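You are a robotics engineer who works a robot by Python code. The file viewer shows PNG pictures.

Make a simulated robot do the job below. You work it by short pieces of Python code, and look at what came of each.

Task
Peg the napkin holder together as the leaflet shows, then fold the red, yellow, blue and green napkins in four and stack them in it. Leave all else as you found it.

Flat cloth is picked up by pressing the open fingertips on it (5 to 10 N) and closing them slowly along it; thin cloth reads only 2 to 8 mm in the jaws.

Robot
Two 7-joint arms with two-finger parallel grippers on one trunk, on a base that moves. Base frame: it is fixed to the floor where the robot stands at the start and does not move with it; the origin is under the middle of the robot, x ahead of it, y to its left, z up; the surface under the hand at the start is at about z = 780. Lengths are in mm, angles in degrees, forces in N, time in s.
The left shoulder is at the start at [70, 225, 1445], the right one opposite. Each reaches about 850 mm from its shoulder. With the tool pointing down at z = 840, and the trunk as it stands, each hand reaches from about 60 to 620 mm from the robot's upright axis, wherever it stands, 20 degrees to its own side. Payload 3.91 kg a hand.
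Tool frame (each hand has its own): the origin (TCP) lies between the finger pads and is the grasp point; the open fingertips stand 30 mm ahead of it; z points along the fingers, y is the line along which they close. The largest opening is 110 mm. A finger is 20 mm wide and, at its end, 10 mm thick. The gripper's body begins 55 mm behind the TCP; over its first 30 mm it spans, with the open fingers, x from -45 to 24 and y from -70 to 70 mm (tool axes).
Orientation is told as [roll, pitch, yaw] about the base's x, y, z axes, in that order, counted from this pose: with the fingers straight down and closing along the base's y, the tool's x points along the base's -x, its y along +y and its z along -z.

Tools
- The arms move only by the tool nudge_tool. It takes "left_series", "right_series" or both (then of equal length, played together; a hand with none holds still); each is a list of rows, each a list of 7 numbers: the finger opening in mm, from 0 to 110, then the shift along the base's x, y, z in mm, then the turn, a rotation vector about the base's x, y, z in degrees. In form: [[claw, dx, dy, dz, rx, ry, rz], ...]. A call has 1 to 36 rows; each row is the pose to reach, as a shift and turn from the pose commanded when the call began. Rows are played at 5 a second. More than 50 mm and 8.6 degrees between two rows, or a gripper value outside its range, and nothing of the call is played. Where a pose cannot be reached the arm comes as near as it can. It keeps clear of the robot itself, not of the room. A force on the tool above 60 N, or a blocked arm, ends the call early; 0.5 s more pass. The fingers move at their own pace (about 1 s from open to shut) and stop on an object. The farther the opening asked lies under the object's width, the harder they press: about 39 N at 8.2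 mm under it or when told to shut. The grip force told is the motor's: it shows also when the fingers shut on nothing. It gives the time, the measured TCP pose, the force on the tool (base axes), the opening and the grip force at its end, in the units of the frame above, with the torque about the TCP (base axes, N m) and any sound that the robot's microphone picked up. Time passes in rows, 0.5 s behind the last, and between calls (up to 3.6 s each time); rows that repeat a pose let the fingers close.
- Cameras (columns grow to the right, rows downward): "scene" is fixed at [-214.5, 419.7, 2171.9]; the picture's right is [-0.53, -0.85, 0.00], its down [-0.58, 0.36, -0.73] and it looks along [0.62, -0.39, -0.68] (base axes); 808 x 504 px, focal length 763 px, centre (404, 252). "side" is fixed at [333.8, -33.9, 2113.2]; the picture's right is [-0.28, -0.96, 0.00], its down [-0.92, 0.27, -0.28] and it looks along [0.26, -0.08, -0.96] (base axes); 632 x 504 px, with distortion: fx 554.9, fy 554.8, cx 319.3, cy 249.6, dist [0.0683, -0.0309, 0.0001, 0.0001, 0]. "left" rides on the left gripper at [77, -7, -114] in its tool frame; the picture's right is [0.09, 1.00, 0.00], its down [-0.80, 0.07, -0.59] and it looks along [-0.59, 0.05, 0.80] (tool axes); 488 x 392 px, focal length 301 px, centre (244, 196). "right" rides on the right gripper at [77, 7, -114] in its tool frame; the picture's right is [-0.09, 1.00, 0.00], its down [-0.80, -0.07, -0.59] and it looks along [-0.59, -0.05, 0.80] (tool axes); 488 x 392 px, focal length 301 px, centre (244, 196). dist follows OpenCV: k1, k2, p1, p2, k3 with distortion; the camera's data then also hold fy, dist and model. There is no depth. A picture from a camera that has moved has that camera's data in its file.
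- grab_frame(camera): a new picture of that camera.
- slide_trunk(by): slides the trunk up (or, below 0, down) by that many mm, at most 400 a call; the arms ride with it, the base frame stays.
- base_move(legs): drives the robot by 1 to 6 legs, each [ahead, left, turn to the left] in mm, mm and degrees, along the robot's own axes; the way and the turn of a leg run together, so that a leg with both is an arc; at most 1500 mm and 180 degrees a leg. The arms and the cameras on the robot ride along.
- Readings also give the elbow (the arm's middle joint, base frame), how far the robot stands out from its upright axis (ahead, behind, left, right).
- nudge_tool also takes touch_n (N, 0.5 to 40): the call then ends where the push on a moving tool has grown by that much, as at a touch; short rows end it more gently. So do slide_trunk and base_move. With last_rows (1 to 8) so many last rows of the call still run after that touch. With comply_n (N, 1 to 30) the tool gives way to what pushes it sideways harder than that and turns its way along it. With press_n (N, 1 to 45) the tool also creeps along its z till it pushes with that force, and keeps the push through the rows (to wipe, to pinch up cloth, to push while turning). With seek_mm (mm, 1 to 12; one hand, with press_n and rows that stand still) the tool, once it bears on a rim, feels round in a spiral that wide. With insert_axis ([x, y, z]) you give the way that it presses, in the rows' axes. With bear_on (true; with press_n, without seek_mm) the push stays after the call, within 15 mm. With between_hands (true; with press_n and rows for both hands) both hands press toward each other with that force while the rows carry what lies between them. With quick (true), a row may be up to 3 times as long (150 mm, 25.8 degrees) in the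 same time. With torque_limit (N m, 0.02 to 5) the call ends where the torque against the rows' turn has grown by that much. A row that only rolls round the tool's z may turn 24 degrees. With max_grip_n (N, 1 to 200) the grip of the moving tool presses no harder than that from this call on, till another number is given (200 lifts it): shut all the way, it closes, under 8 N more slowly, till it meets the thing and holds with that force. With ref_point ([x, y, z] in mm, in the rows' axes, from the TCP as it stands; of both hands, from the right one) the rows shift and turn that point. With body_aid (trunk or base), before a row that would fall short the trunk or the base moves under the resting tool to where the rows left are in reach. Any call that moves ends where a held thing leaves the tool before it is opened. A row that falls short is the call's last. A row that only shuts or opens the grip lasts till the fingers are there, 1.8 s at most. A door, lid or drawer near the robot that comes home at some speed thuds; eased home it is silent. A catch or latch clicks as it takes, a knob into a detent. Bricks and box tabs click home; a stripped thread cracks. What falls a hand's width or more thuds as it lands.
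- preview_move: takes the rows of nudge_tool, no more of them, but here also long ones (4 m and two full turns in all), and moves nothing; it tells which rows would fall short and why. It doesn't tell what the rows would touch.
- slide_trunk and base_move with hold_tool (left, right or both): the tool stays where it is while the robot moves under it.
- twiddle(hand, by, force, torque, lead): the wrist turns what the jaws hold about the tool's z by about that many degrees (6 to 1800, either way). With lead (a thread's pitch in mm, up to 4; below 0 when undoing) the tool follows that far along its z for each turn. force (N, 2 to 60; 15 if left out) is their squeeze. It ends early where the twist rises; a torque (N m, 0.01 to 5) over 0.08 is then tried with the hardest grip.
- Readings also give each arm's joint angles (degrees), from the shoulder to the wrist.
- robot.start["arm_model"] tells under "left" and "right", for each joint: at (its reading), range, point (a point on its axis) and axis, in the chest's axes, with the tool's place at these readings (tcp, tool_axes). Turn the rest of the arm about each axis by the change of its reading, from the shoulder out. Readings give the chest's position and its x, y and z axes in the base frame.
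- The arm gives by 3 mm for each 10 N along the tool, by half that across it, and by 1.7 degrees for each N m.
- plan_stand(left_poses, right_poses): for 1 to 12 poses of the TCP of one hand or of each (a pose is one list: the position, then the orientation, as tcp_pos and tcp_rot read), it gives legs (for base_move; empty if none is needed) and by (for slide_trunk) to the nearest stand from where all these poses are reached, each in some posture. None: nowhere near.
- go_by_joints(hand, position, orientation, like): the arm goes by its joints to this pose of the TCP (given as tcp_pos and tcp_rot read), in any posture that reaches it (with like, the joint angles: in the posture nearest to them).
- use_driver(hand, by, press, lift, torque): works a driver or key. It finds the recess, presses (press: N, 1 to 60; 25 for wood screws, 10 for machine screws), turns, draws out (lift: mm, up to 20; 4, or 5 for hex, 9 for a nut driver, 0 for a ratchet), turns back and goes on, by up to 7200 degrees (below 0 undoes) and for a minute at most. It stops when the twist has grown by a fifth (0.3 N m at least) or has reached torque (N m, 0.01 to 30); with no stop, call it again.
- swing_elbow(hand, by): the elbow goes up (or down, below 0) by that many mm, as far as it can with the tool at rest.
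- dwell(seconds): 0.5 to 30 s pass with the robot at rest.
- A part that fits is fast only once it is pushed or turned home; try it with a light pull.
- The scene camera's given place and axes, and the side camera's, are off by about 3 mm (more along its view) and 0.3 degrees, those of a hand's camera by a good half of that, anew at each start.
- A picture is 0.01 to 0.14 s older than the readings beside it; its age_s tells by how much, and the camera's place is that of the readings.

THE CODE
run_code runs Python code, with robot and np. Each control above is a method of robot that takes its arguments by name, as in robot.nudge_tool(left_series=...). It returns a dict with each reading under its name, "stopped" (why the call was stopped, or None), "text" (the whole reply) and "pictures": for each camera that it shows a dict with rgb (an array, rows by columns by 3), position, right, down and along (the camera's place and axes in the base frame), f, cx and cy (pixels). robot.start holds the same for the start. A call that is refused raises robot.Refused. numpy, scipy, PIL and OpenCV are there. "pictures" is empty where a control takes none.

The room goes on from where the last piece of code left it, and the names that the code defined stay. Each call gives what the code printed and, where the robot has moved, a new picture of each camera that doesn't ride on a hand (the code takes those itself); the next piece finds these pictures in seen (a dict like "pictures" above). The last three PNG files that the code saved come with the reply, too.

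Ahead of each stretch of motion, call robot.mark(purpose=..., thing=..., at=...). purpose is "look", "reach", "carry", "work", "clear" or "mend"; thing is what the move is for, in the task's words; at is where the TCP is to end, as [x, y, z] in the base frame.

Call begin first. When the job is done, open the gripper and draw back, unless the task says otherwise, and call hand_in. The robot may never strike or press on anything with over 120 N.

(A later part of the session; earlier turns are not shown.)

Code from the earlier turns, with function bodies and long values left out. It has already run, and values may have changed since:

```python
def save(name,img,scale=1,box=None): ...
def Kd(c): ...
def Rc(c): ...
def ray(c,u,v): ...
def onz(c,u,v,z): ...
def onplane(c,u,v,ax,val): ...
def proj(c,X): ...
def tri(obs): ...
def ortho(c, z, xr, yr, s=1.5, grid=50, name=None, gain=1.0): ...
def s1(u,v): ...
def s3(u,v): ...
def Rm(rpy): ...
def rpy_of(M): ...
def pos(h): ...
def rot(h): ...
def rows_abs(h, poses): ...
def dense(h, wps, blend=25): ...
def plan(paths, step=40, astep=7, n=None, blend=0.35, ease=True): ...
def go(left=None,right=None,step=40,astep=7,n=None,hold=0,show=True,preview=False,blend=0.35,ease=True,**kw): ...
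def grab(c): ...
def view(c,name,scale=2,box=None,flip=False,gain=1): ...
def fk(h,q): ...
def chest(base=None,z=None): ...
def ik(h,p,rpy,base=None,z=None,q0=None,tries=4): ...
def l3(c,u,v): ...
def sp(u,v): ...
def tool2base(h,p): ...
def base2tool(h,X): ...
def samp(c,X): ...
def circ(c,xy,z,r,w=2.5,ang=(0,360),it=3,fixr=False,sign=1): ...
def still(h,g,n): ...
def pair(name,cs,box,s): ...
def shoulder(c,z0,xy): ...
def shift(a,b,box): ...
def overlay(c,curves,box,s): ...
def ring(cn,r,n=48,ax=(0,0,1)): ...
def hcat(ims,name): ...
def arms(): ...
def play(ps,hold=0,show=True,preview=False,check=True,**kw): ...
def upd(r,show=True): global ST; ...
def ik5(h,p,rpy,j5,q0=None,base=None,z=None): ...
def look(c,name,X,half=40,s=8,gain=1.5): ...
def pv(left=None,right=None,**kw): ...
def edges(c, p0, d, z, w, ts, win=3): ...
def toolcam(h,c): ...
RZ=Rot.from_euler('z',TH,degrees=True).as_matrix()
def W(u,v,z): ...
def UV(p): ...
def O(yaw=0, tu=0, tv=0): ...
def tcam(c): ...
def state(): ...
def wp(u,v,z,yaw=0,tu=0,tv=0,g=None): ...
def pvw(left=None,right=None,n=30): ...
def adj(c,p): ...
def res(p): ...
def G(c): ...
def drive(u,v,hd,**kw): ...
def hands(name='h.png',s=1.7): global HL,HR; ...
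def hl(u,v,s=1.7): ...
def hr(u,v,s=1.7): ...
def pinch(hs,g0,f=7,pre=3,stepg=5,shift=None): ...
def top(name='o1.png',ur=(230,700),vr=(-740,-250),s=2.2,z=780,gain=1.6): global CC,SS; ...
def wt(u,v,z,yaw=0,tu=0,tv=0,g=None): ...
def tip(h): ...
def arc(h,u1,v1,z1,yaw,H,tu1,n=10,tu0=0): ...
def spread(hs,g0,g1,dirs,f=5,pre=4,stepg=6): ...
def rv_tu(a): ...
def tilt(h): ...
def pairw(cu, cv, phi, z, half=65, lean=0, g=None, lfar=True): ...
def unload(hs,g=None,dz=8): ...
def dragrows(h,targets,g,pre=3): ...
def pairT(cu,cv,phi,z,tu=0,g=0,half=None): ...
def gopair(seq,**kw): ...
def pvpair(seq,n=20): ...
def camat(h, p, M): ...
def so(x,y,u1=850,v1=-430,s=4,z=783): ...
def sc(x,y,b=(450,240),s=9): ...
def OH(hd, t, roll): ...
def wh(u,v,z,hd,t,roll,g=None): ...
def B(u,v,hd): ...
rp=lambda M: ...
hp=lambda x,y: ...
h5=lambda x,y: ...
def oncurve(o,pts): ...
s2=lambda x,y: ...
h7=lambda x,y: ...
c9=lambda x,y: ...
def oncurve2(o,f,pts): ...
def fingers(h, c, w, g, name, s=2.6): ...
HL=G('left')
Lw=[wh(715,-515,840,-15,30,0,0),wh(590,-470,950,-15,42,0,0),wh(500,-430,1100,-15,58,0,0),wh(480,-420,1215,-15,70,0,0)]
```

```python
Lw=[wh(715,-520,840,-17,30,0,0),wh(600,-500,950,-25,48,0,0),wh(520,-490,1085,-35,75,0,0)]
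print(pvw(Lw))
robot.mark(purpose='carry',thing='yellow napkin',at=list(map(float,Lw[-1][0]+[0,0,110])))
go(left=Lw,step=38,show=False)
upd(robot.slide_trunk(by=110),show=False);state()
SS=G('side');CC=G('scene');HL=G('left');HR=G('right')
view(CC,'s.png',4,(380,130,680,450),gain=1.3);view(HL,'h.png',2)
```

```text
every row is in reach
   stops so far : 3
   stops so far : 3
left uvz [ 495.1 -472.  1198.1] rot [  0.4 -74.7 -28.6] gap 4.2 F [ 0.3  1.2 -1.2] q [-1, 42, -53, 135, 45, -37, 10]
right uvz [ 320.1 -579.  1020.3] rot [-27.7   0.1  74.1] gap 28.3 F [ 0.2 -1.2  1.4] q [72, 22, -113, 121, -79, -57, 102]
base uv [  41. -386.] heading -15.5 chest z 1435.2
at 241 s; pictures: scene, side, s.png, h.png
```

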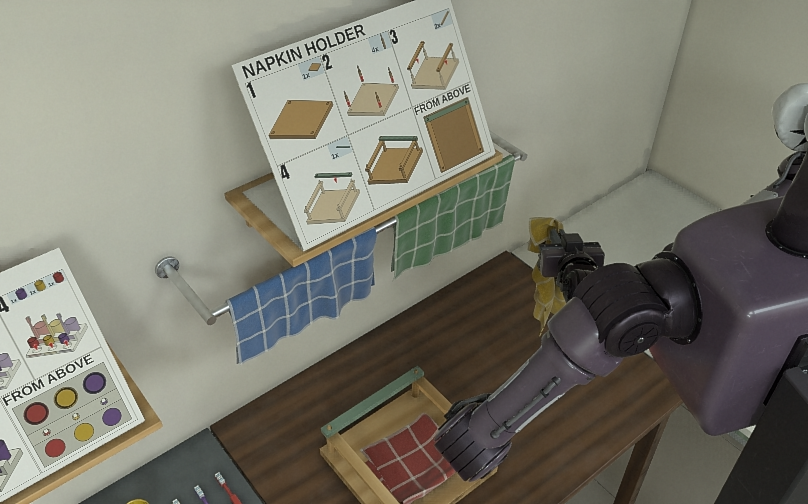

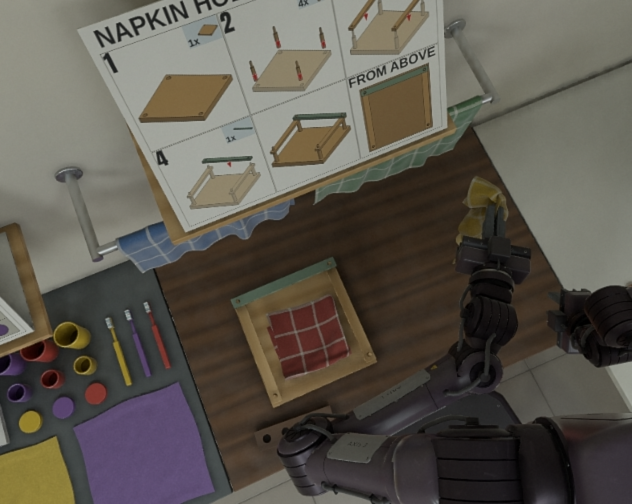

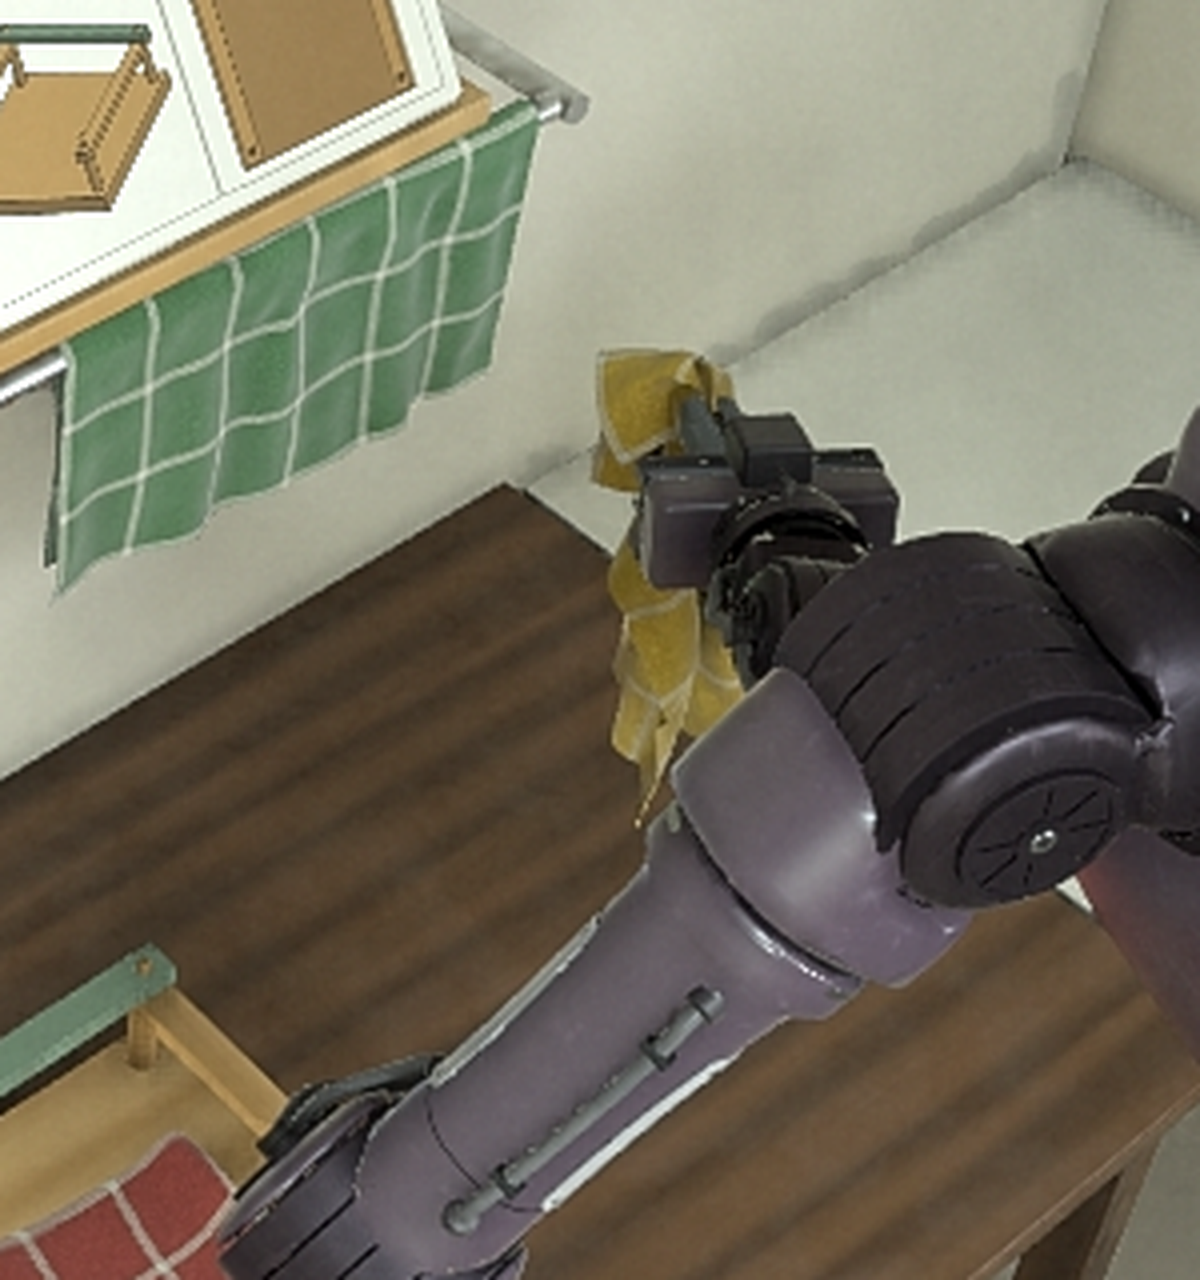

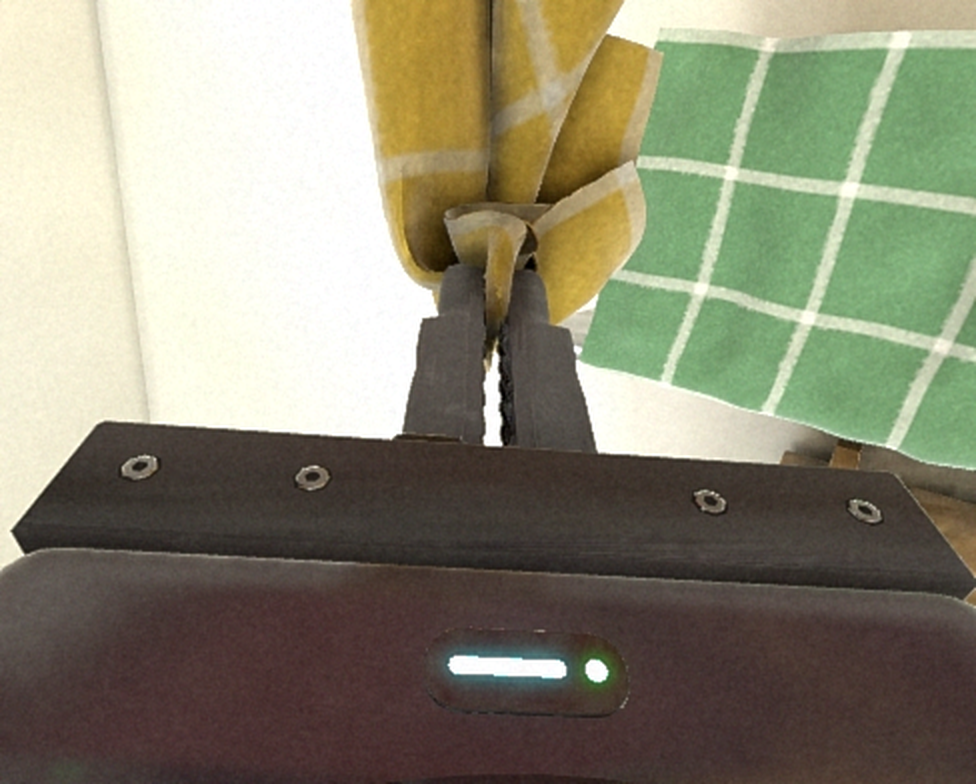

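```python
view(HR,'h.png',2);view(SS,'t.png',7,(430,160,560,300),gain=2);view(CC,'s.png',8,(505,200,605,350),gain=1.5)
print(onz(CC,380+638/4,130+827/4,785),onz(CC,380+638/4,130+827/4,850),onz(CC,380+638/4,130+827/4,900))
```

```text
[ 569.25171102 -564.38341224  785.        ] [ 535.08808652 -517.1710875   850.        ] [ 508.80837536 -480.85391462  900.        ]
at 241 s; pictures: h.png, t.png, s.png
```

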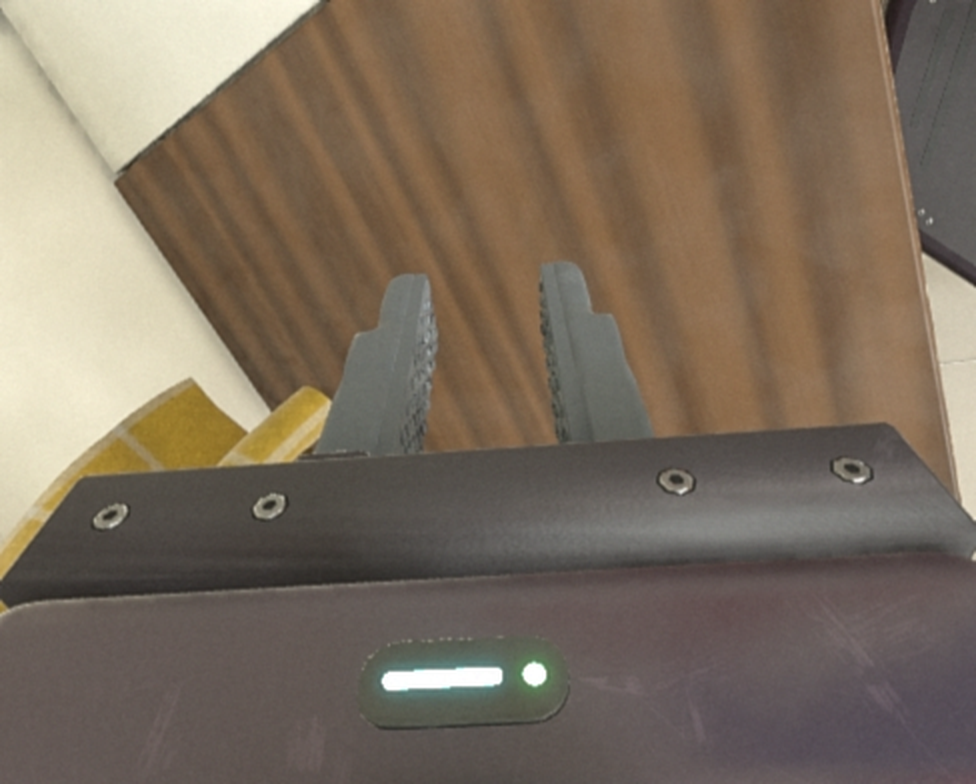

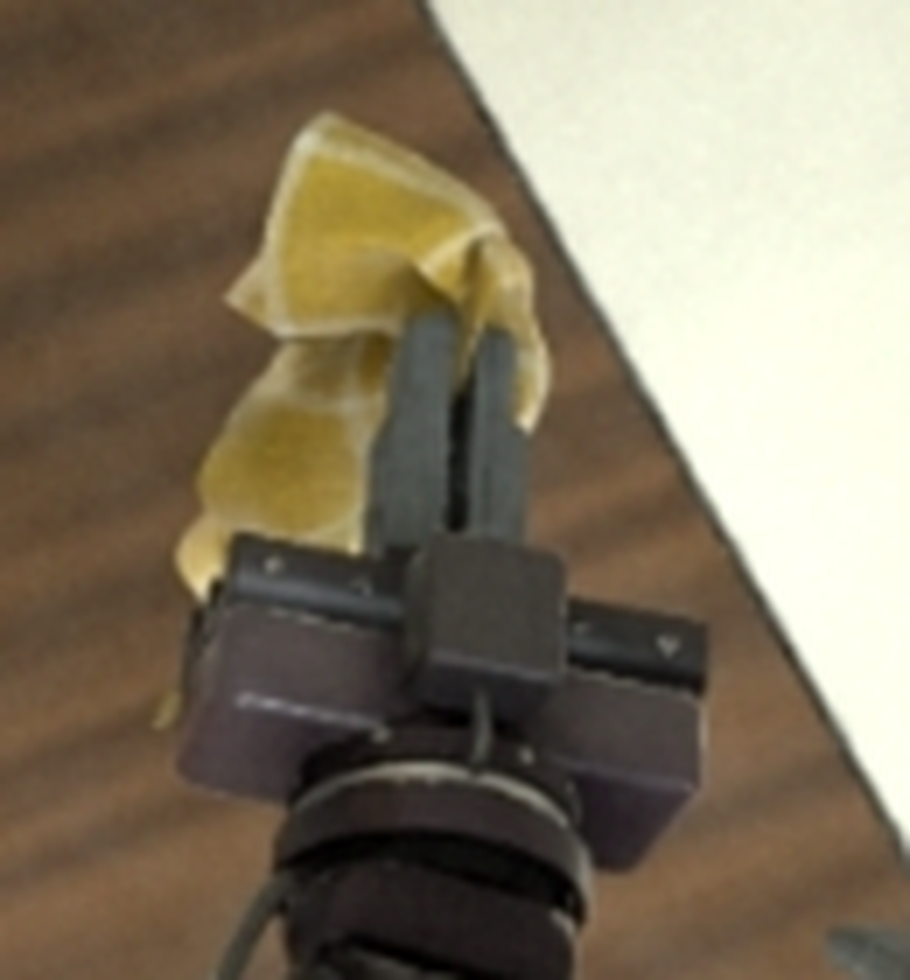

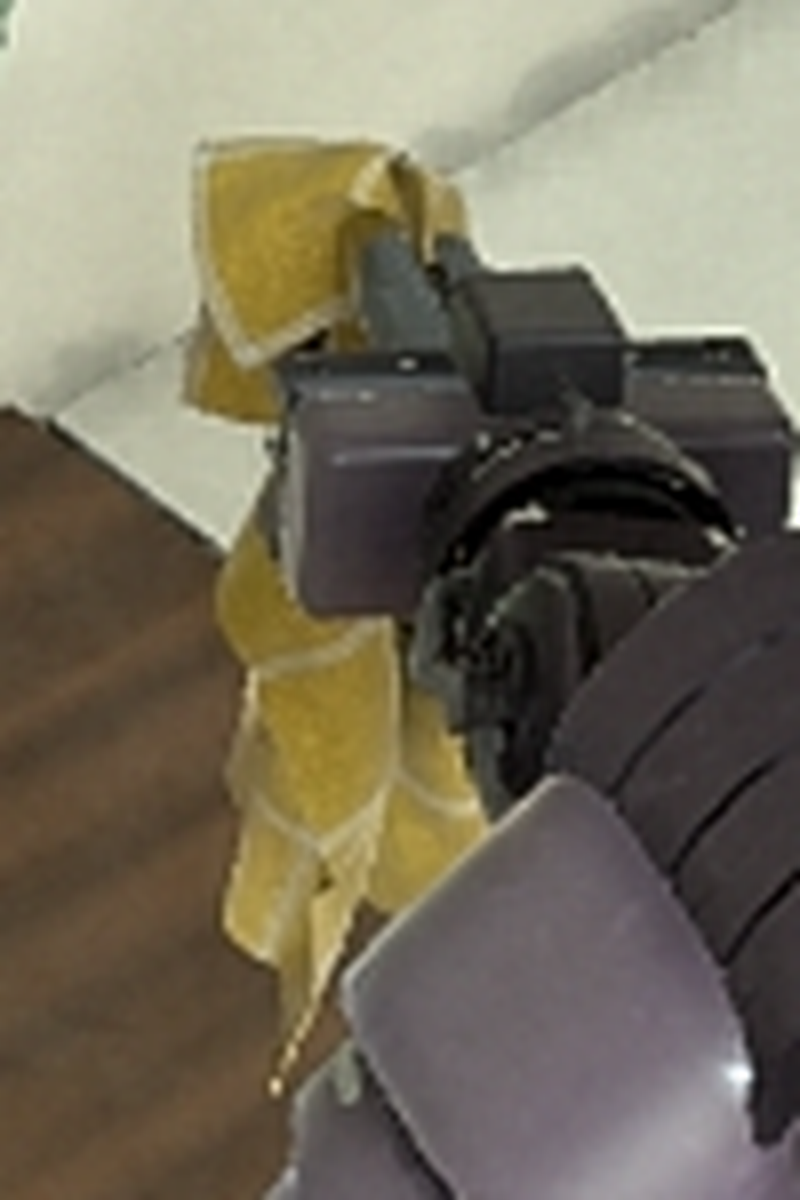

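```python
HR0=HR
for z in(1000,980,960,940,920,900):print(onz(HR,95,189,z).round(0),onz(HR,154,193,z).round(0))
print('T',tri([(SS,430+158/7,160+728/7),(CC,505+274/8,200+1092/8)]))
print(HR['position'])
view(HR,'h.png',6,(0,160,200,320))
```

```text
[ 486. -589. 1000.] [ 417. -575. 1000.]
[ 529. -582.  980.] [ 447. -566.  980.]
[ 571. -576.  960.] [ 478. -557.  960.]
[ 613. -569.  940.] [ 508. -548.  940.]
[ 656. -563.  920.] [ 539. -539.  920.]
[ 698. -556.  900.] [ 569. -530.  900.]
T (array([ 494. , -459.4,  929.7]), [0.0, 0.0])
[ 235.93100552 -627.12726829 1118.2       ]
at 241 s; pictures: h.png
```

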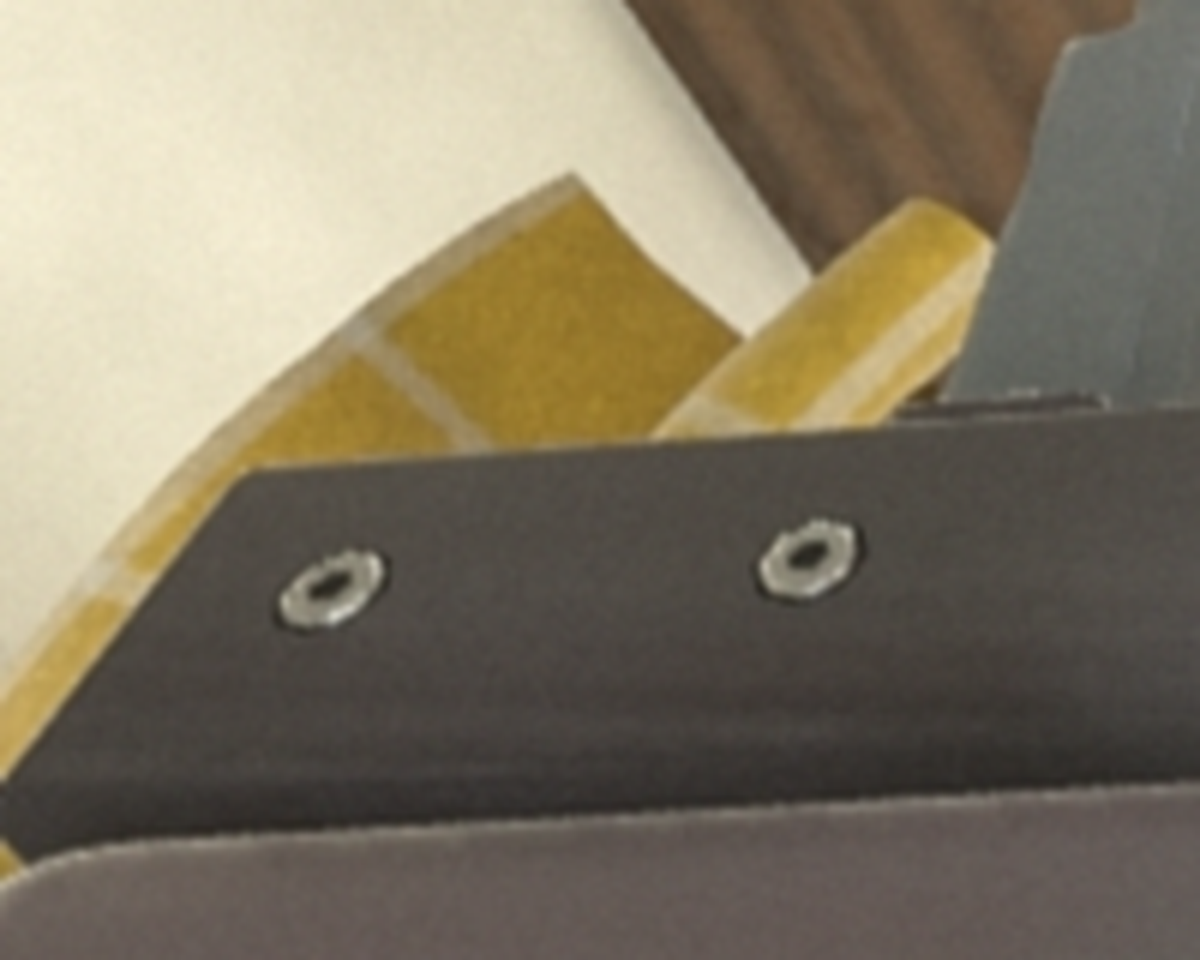

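```python
Lw=[wh(517,-480,1190,-58,75,0,0),wh(512,-468,1190,-80,75,0,0)]
Rw=[wh(365,-612,990,12,58,45,40),wh(395,-615,975,45,88,0,44)]
print(pvw(Lw,Rw))
robot.mark(purpose='reach',thing='yellow napkin',at=list(map(float,Rw[-1][0])))
go(left=Lw,right=Rw,astep=7.5);state()
SS=G('side');CC=G('scene');HL=G('left');HR=G('right')
view(HR,'h.png',2.6);view(SS,'t.png',6,(420,170,600,330),gain=2);view(CC,'s.png',6,(490,200,640,370),gain=1.5)
```

```text
every row is in reach
t 244.9 stopped: None
  left pos [ 556.1 -375.1 1198.3] rot [ -0.3 -75.2 -72.5] F [-0.3  1.4 -1.9] gap 4.2 grip 12.5
  right pos [ 448.  -585.6  976.7] rot [  3.5 -87.8  48.3] F [ 3.  -0.6  3.6] gap 42.6 grip 0.0
   stops so far : 3
left uvz [ 506.2 -440.1 1198.3] rot [ -0.3 -75.2 -72.5] gap 4.2 F [-0.1  1.4 -1.9] q [9, 77, -39, 125, -5, 11, 58]
right uvz [ 373.3 -635.8  976.7] rot [  3.5 -87.8  48.3] gap 42.6 F [ 2.9 -1.   3.6] q [40, 46, -115, 78, 48, 37, 62]
base uv [  41. -386.] heading -15.6 chest z 1435.2
at 245 s; pictures: scene, side, h.png, t.png, s.png
```

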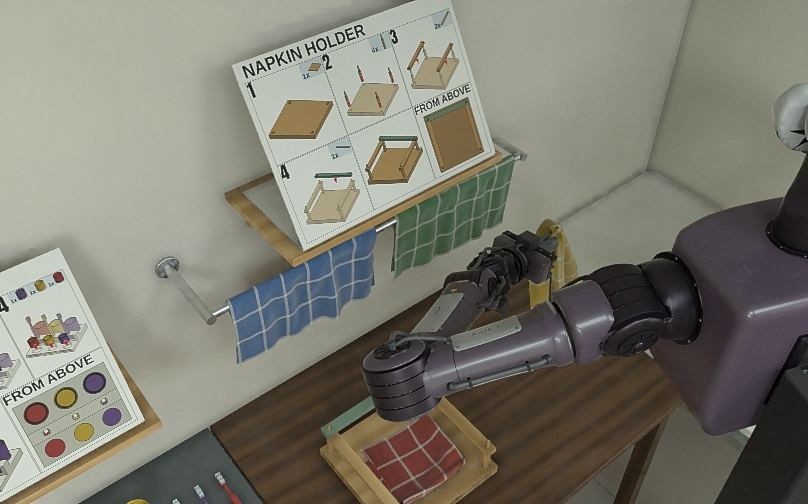

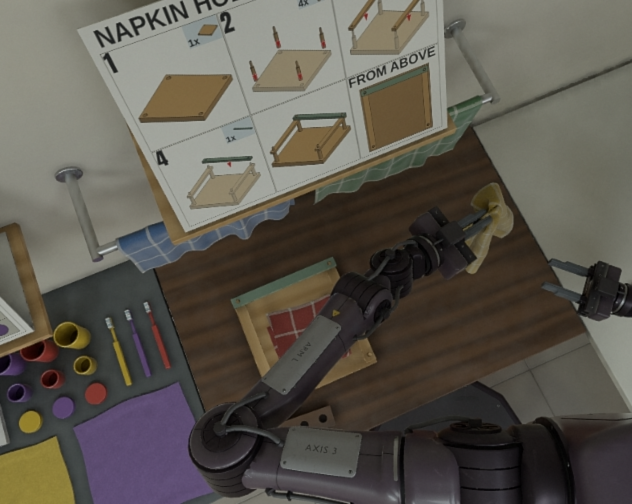

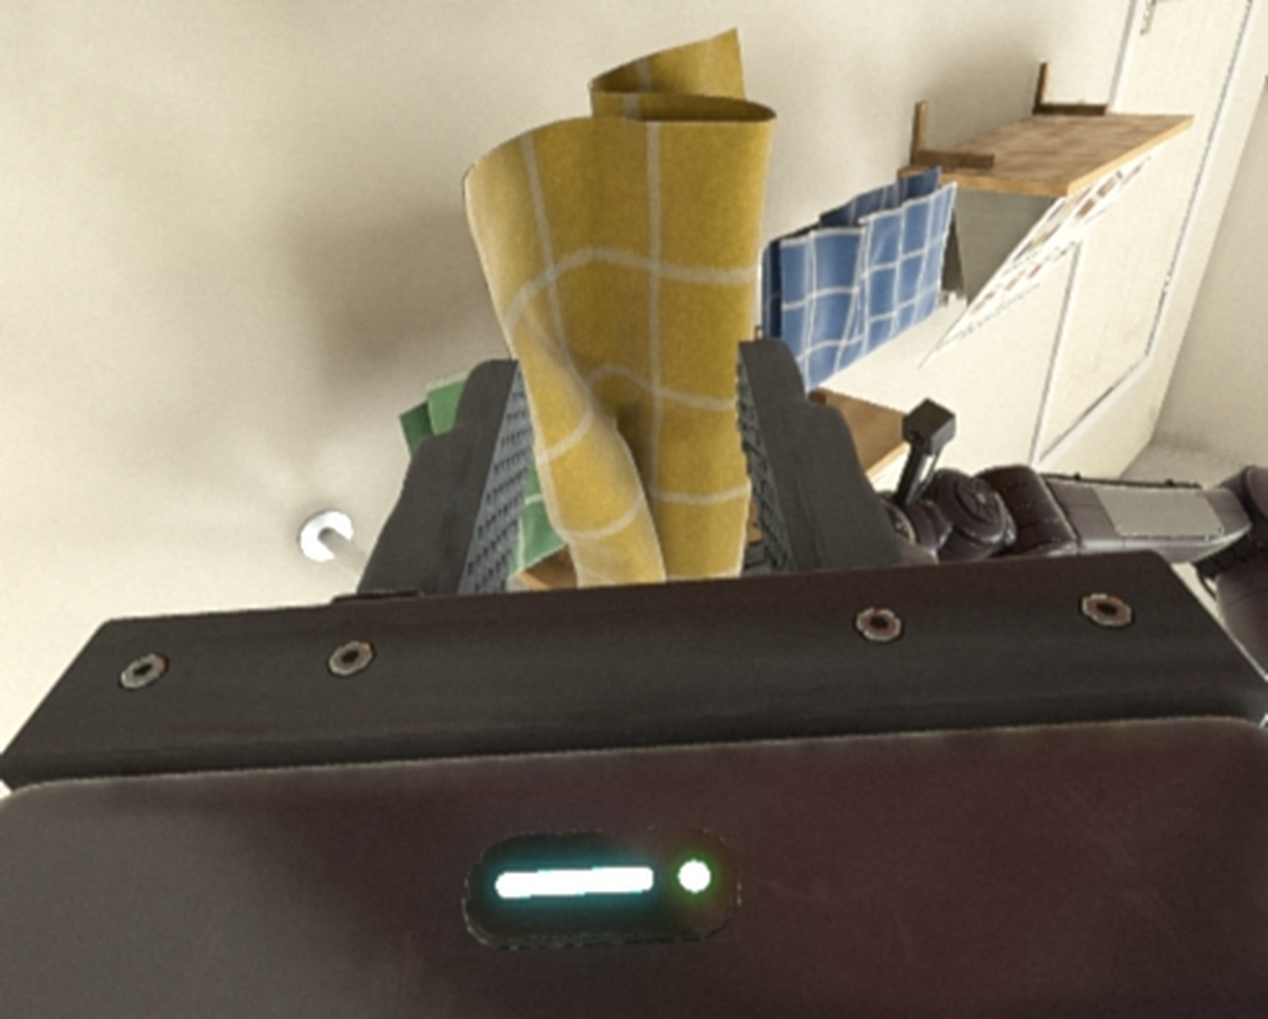

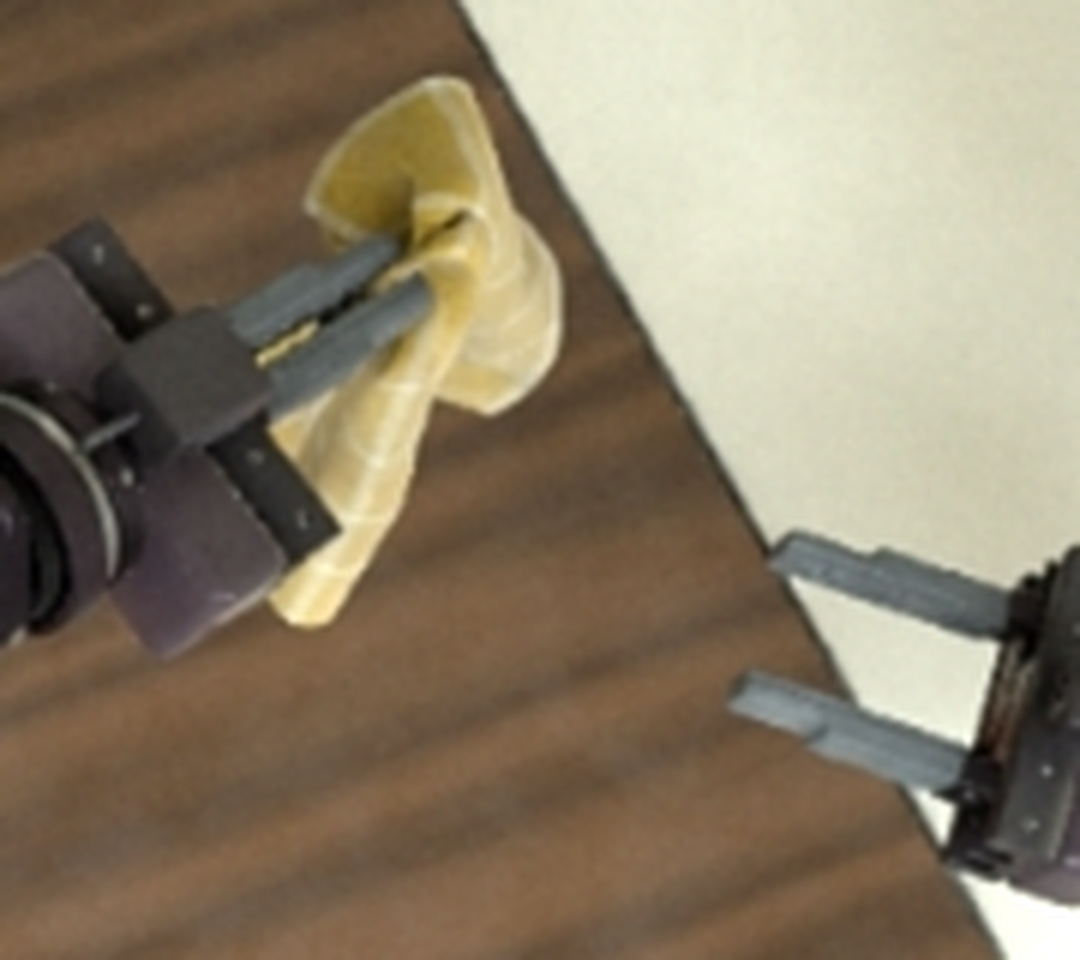

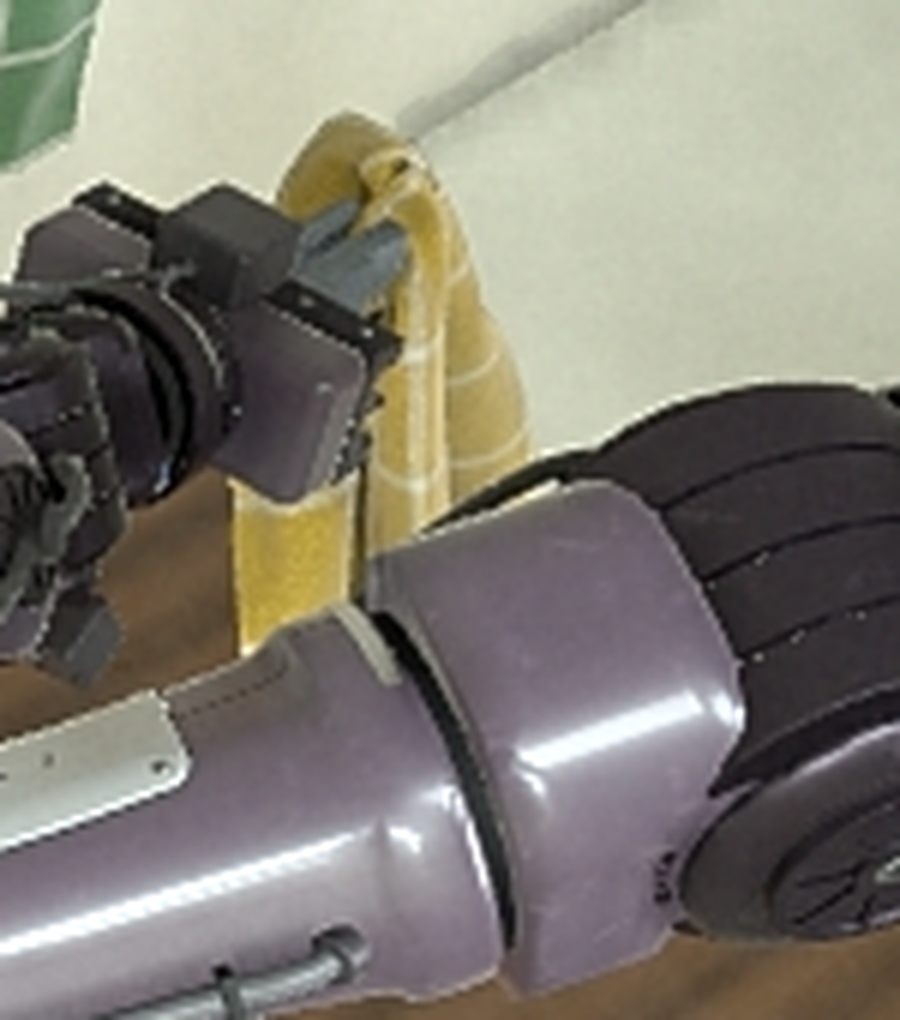

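```python
hr2=lambda x,y:(HR,x/2.6,y/2.6);s6=lambda x,y:(SS,420+x/6,170+y/6)
view(HR,'h.png',7,(160,30,290,200))
print('W',tri([hr2(463,178),s6(490,415)]))
print('T',onz(HR,736/2.6,28/2.6,930))
for p in[(480,157),(500,145),(525,135)]:print(p,oncurve2(hr2(*p),s6,[(490,415),(440,400),(400,380)]))
for p in[(470,230),(490,285),(505,335)]:print(p,oncurve2(hr2(*p),s6,[(490,415),(540,380),(560,330),(558,270)]))
```

```text
W (array([ 500.3, -577.6,  948. ]), [1.3, 1.3])
T [ 582.08199766 -351.45944643  930.        ]
(480, 157) (array([ 510.9, -564.7,  946. ]), [0.0, 0.0])
(500, 145) (array([ 521.9, -551.7,  946.8]), [2.6, 2.6])
(525, 135) (array([ 519. , -548.1,  946.5]), [7.0, 7.0])
(470, 230) (array([ 499.6, -580.5,  963. ]), [0.1, 0.1])
(490, 285) (array([ 498.1, -578.3,  980.5]), [0.0, 0.0])
(505, 335) (array([ 497. , -577. ,  997.5]), [0.1, 0.1])
at 245 s; pictures: h.png
```

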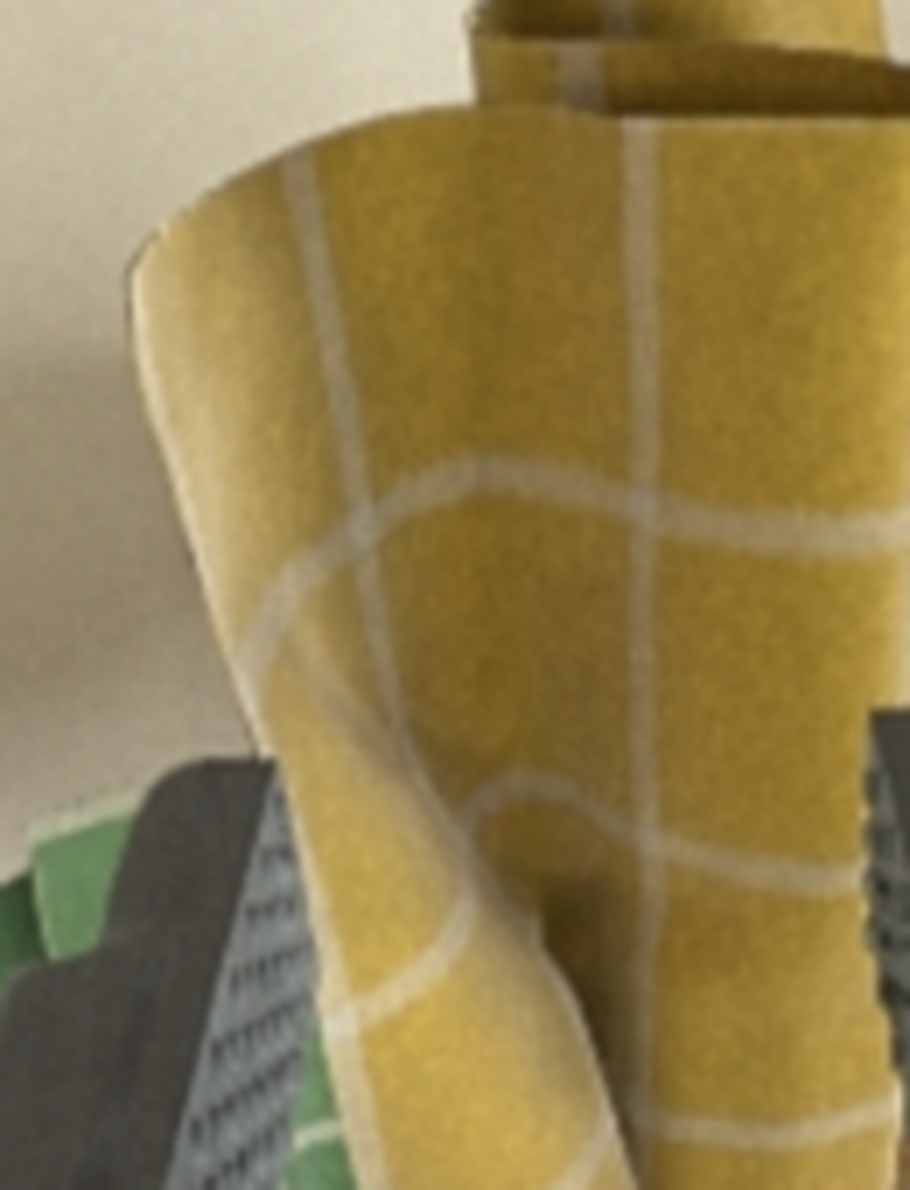

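```python
hd=48;hv=np.array([np.cos(np.radians(hd)),np.sin(np.radians(hd)),0]);c=np.array([500.3,-577.6,959.5])+23*hv
robot.mark(purpose='reach',thing='yellow napkin',at=list(map(float,wh(*c,hd,88,0)[0])))
go(right=[wh(*(c-55*hv),hd,88,0,36),wh(*c,hd,88,0,36)],step=25,show=False);state()
SS=G('side');HR=G('right')
view(HR,'h.png',4,(120,20,370,250));view(SS,'t.png',7,(440,170,590,300),gain=2)
```

```text
stops so far : 3
left uvz [ 507.2 -439.2 1198.5] rot [ -0.5 -75.2 -72.3] gap 4.2 F [-0.6  1.3 -2.2] q [9, 78, -38, 125, -5, 11, 58]
right uvz [ 495.5 -583.8  960.6] rot [ -7.9 -88.4  63.1] gap 36.7 F [0.5 0.2 3.9] q [40, 25, -105, 54, 39, 41, 67]
base uv [  41. -386.] heading -15.5 chest z 1435.2
at 248 s; pictures: scene, side, h.png, t.png
```

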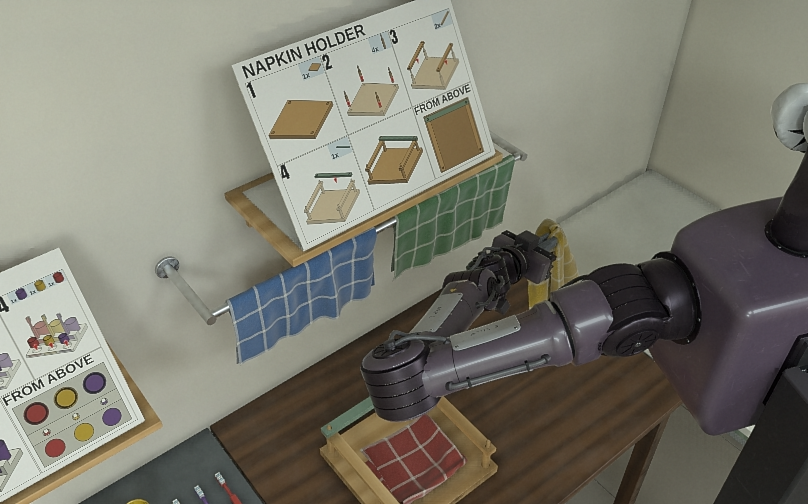

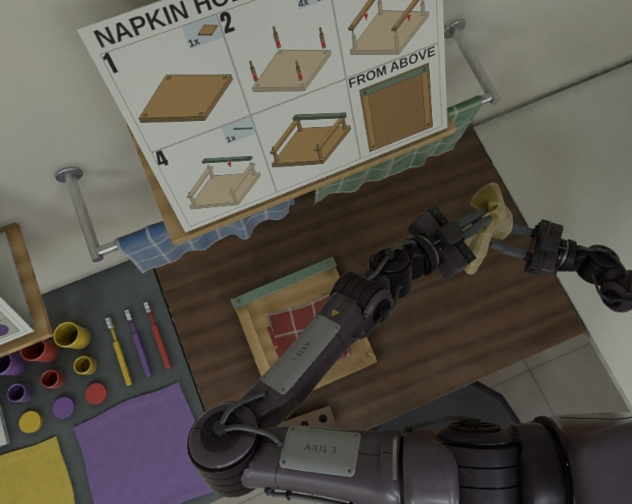

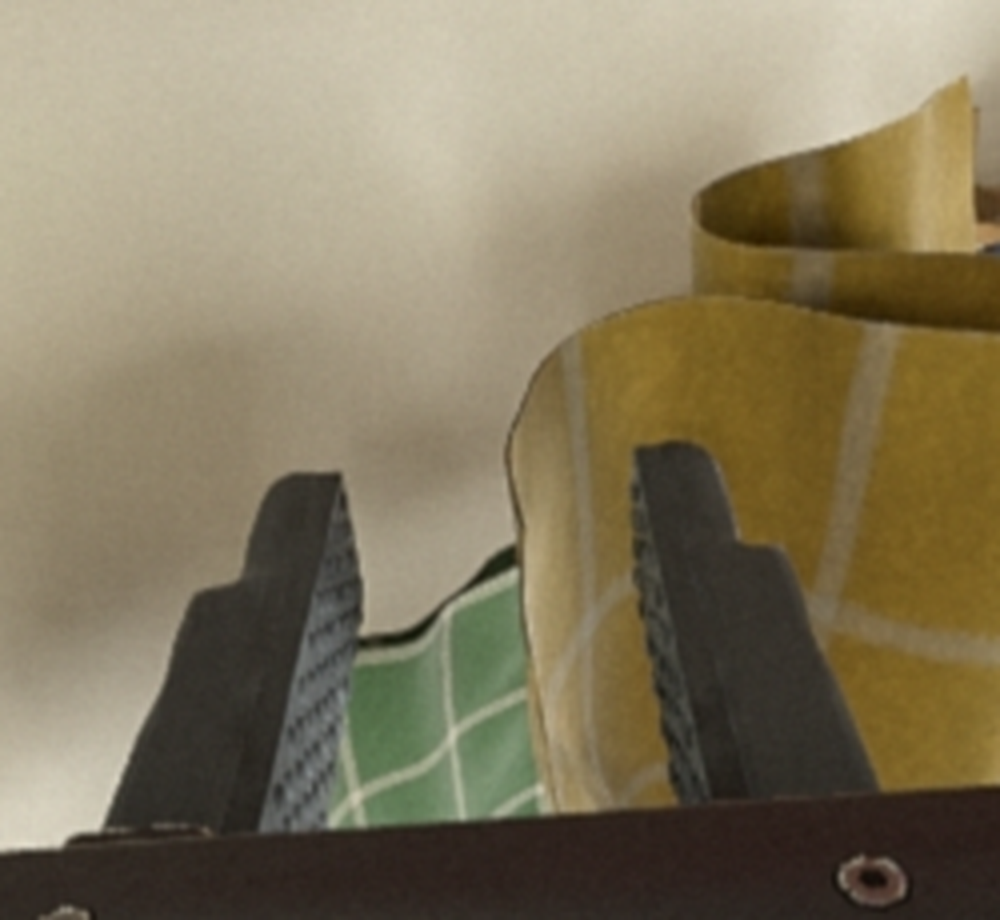

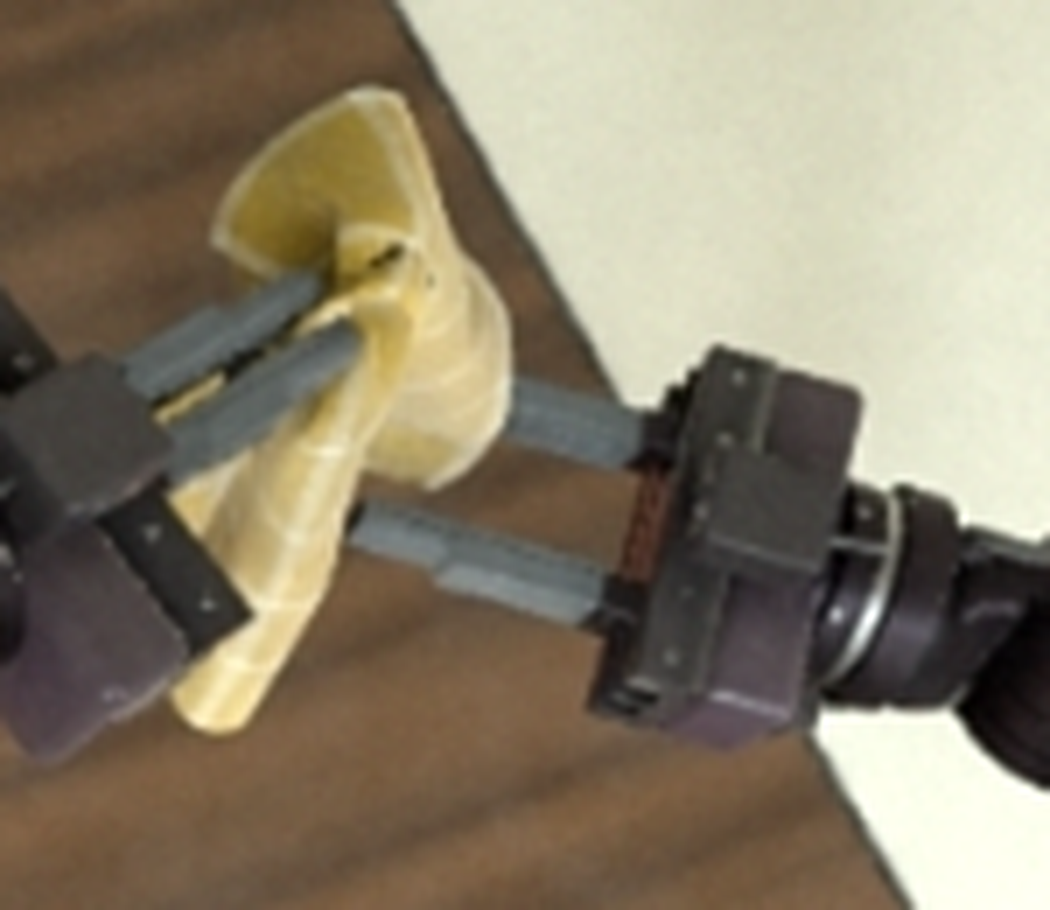

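```python
def intool(h,X):
    return ((RZ.T@Rm(rot(h))).T@(np.array(X)-UV(pos(h)))).round(1)
X,e=tri([(HR,120+507/4,20+455/4),(SS,440+427/7,170+489/7)]);print(X,e,intool('right',X))
for z in(0,7,15,22,30):
    print(z,((proj(HR,UV(pos('right'))+RZ.T@Rm(rot('right'))@np.array([10,0,z]))-(120,20))*4).round(0))
print('Wold',((proj(HR,np.array([500.3,-577.6,948]))-(120,20))*4).round(0))
```

```text
[ 499.4 -576.7  940. ] [1.0, 1.0] [20.4  2.   8.5]
0 [490. 581.]
7 [490. 550.]
15 [490. 517.]
22 [491. 491.]
30 [491. 463.]
Wold [494. 526.]
at 248 s; pictures: none, as the robot has not moved
```

```python
c=c+[0,0,-8.5]
go(right=[wh(*c,hd,88,0,26)],n=1,show=False)
go(right=[wh(*c,hd,88,0,0)],n=2,hold=1,show=False);state()
HR=G('right');view(HR,'h.png',4,(120,20,370,250))
```

```text
stops so far : 3
   stops so far : 3
left uvz [ 507.  -439.3 1198.6] rot [ -0.4 -75.2 -72.3] gap 4.2 F [-0.5  1.3 -2.2] q [9, 78, -39, 125, -5, 11, 58]
right uvz [ 495.  -583.   952.2] rot [ -4.3 -87.8  58.9] gap 1.7 F [ 1.1 -0.   5.2] q [40, 24, -104, 52, 38, 42, 66]
base uv [  41. -386.] heading -15.5 chest z 1435.2
at 249 s; pictures: scene, side, h.png
```

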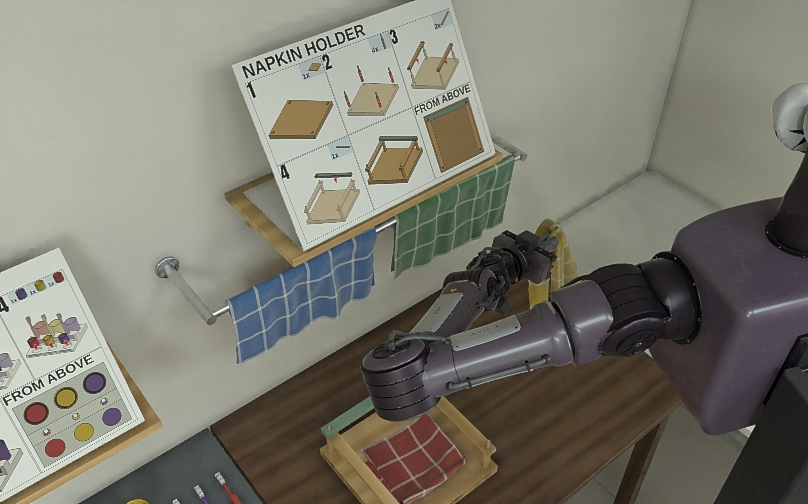

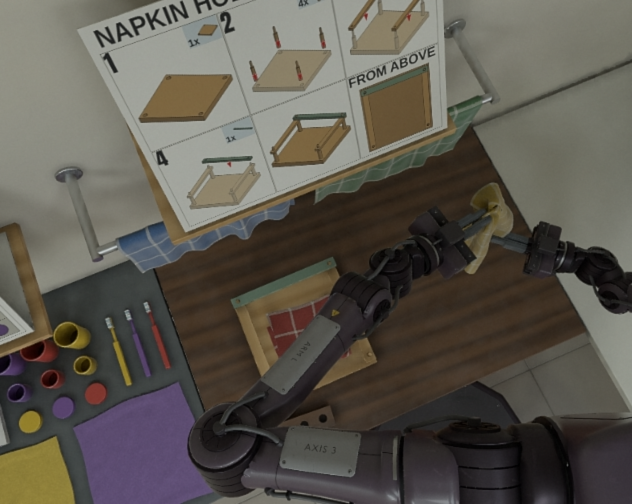

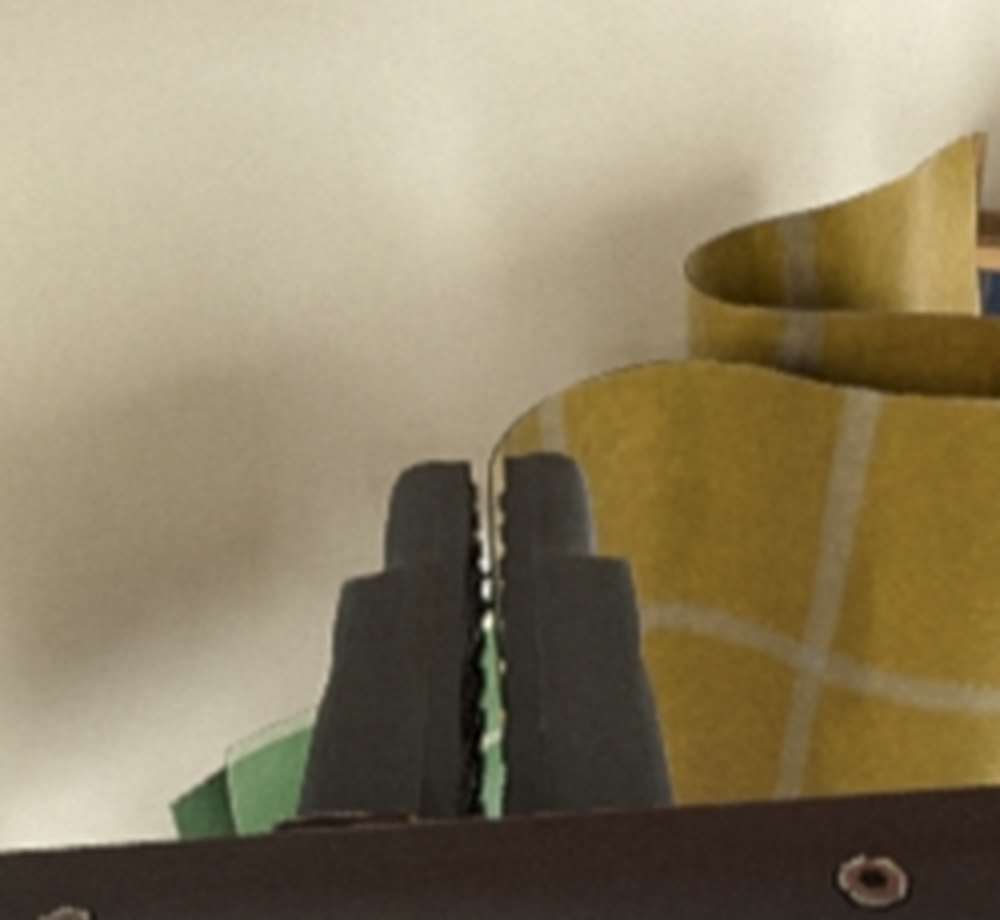

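```python
Lw=[wh(505,-420,1150,-76,78,0,0),wh(500,-415,1110,-70,82,0,0),wh(500,-435,1075,-66,85,0,0)]
Rw=[wh(522,-600,1060,35,85,30,0),wh(522,-600,1185,20,82,65,0),wh(522,-565,1275,10,80,90,0)]
print(pvw(Lw,Rw))
robot.mark(purpose='work',thing='yellow napkin',at=list(map(float,Rw[-1][0])))
go(left=Lw,right=Rw,show=False);state()
SS=G('side');CC=G('scene');hands()
view(SS,'t.png',5,(420,120,630,330),gain=2);view(CC,'s.png',5,(480,150,680,370),gain=1.5)
```

```text
every row is in reach
   stops so far : 3
left uvz [ 487.3 -407.9 1077.7] rot [ -0.3 -85.  -59.1] gap 4.2 F [ 1.6  1.  -1.1] q [-7, 64, -49, 111, 22, 19, 41]
right uvz [ 493.1 -569.8 1279.5] rot [-7.980e+01  1.000e-01  1.074e+02] gap 1.7 F [ 3.  -1.9  2.3] q [86, 47, -118, 130, 30, -47, -20]
base uv [  41. -386.] heading -15.5 chest z 1435.3
at 254 s; pictures: scene, side, h.png, t.png, s.png
```

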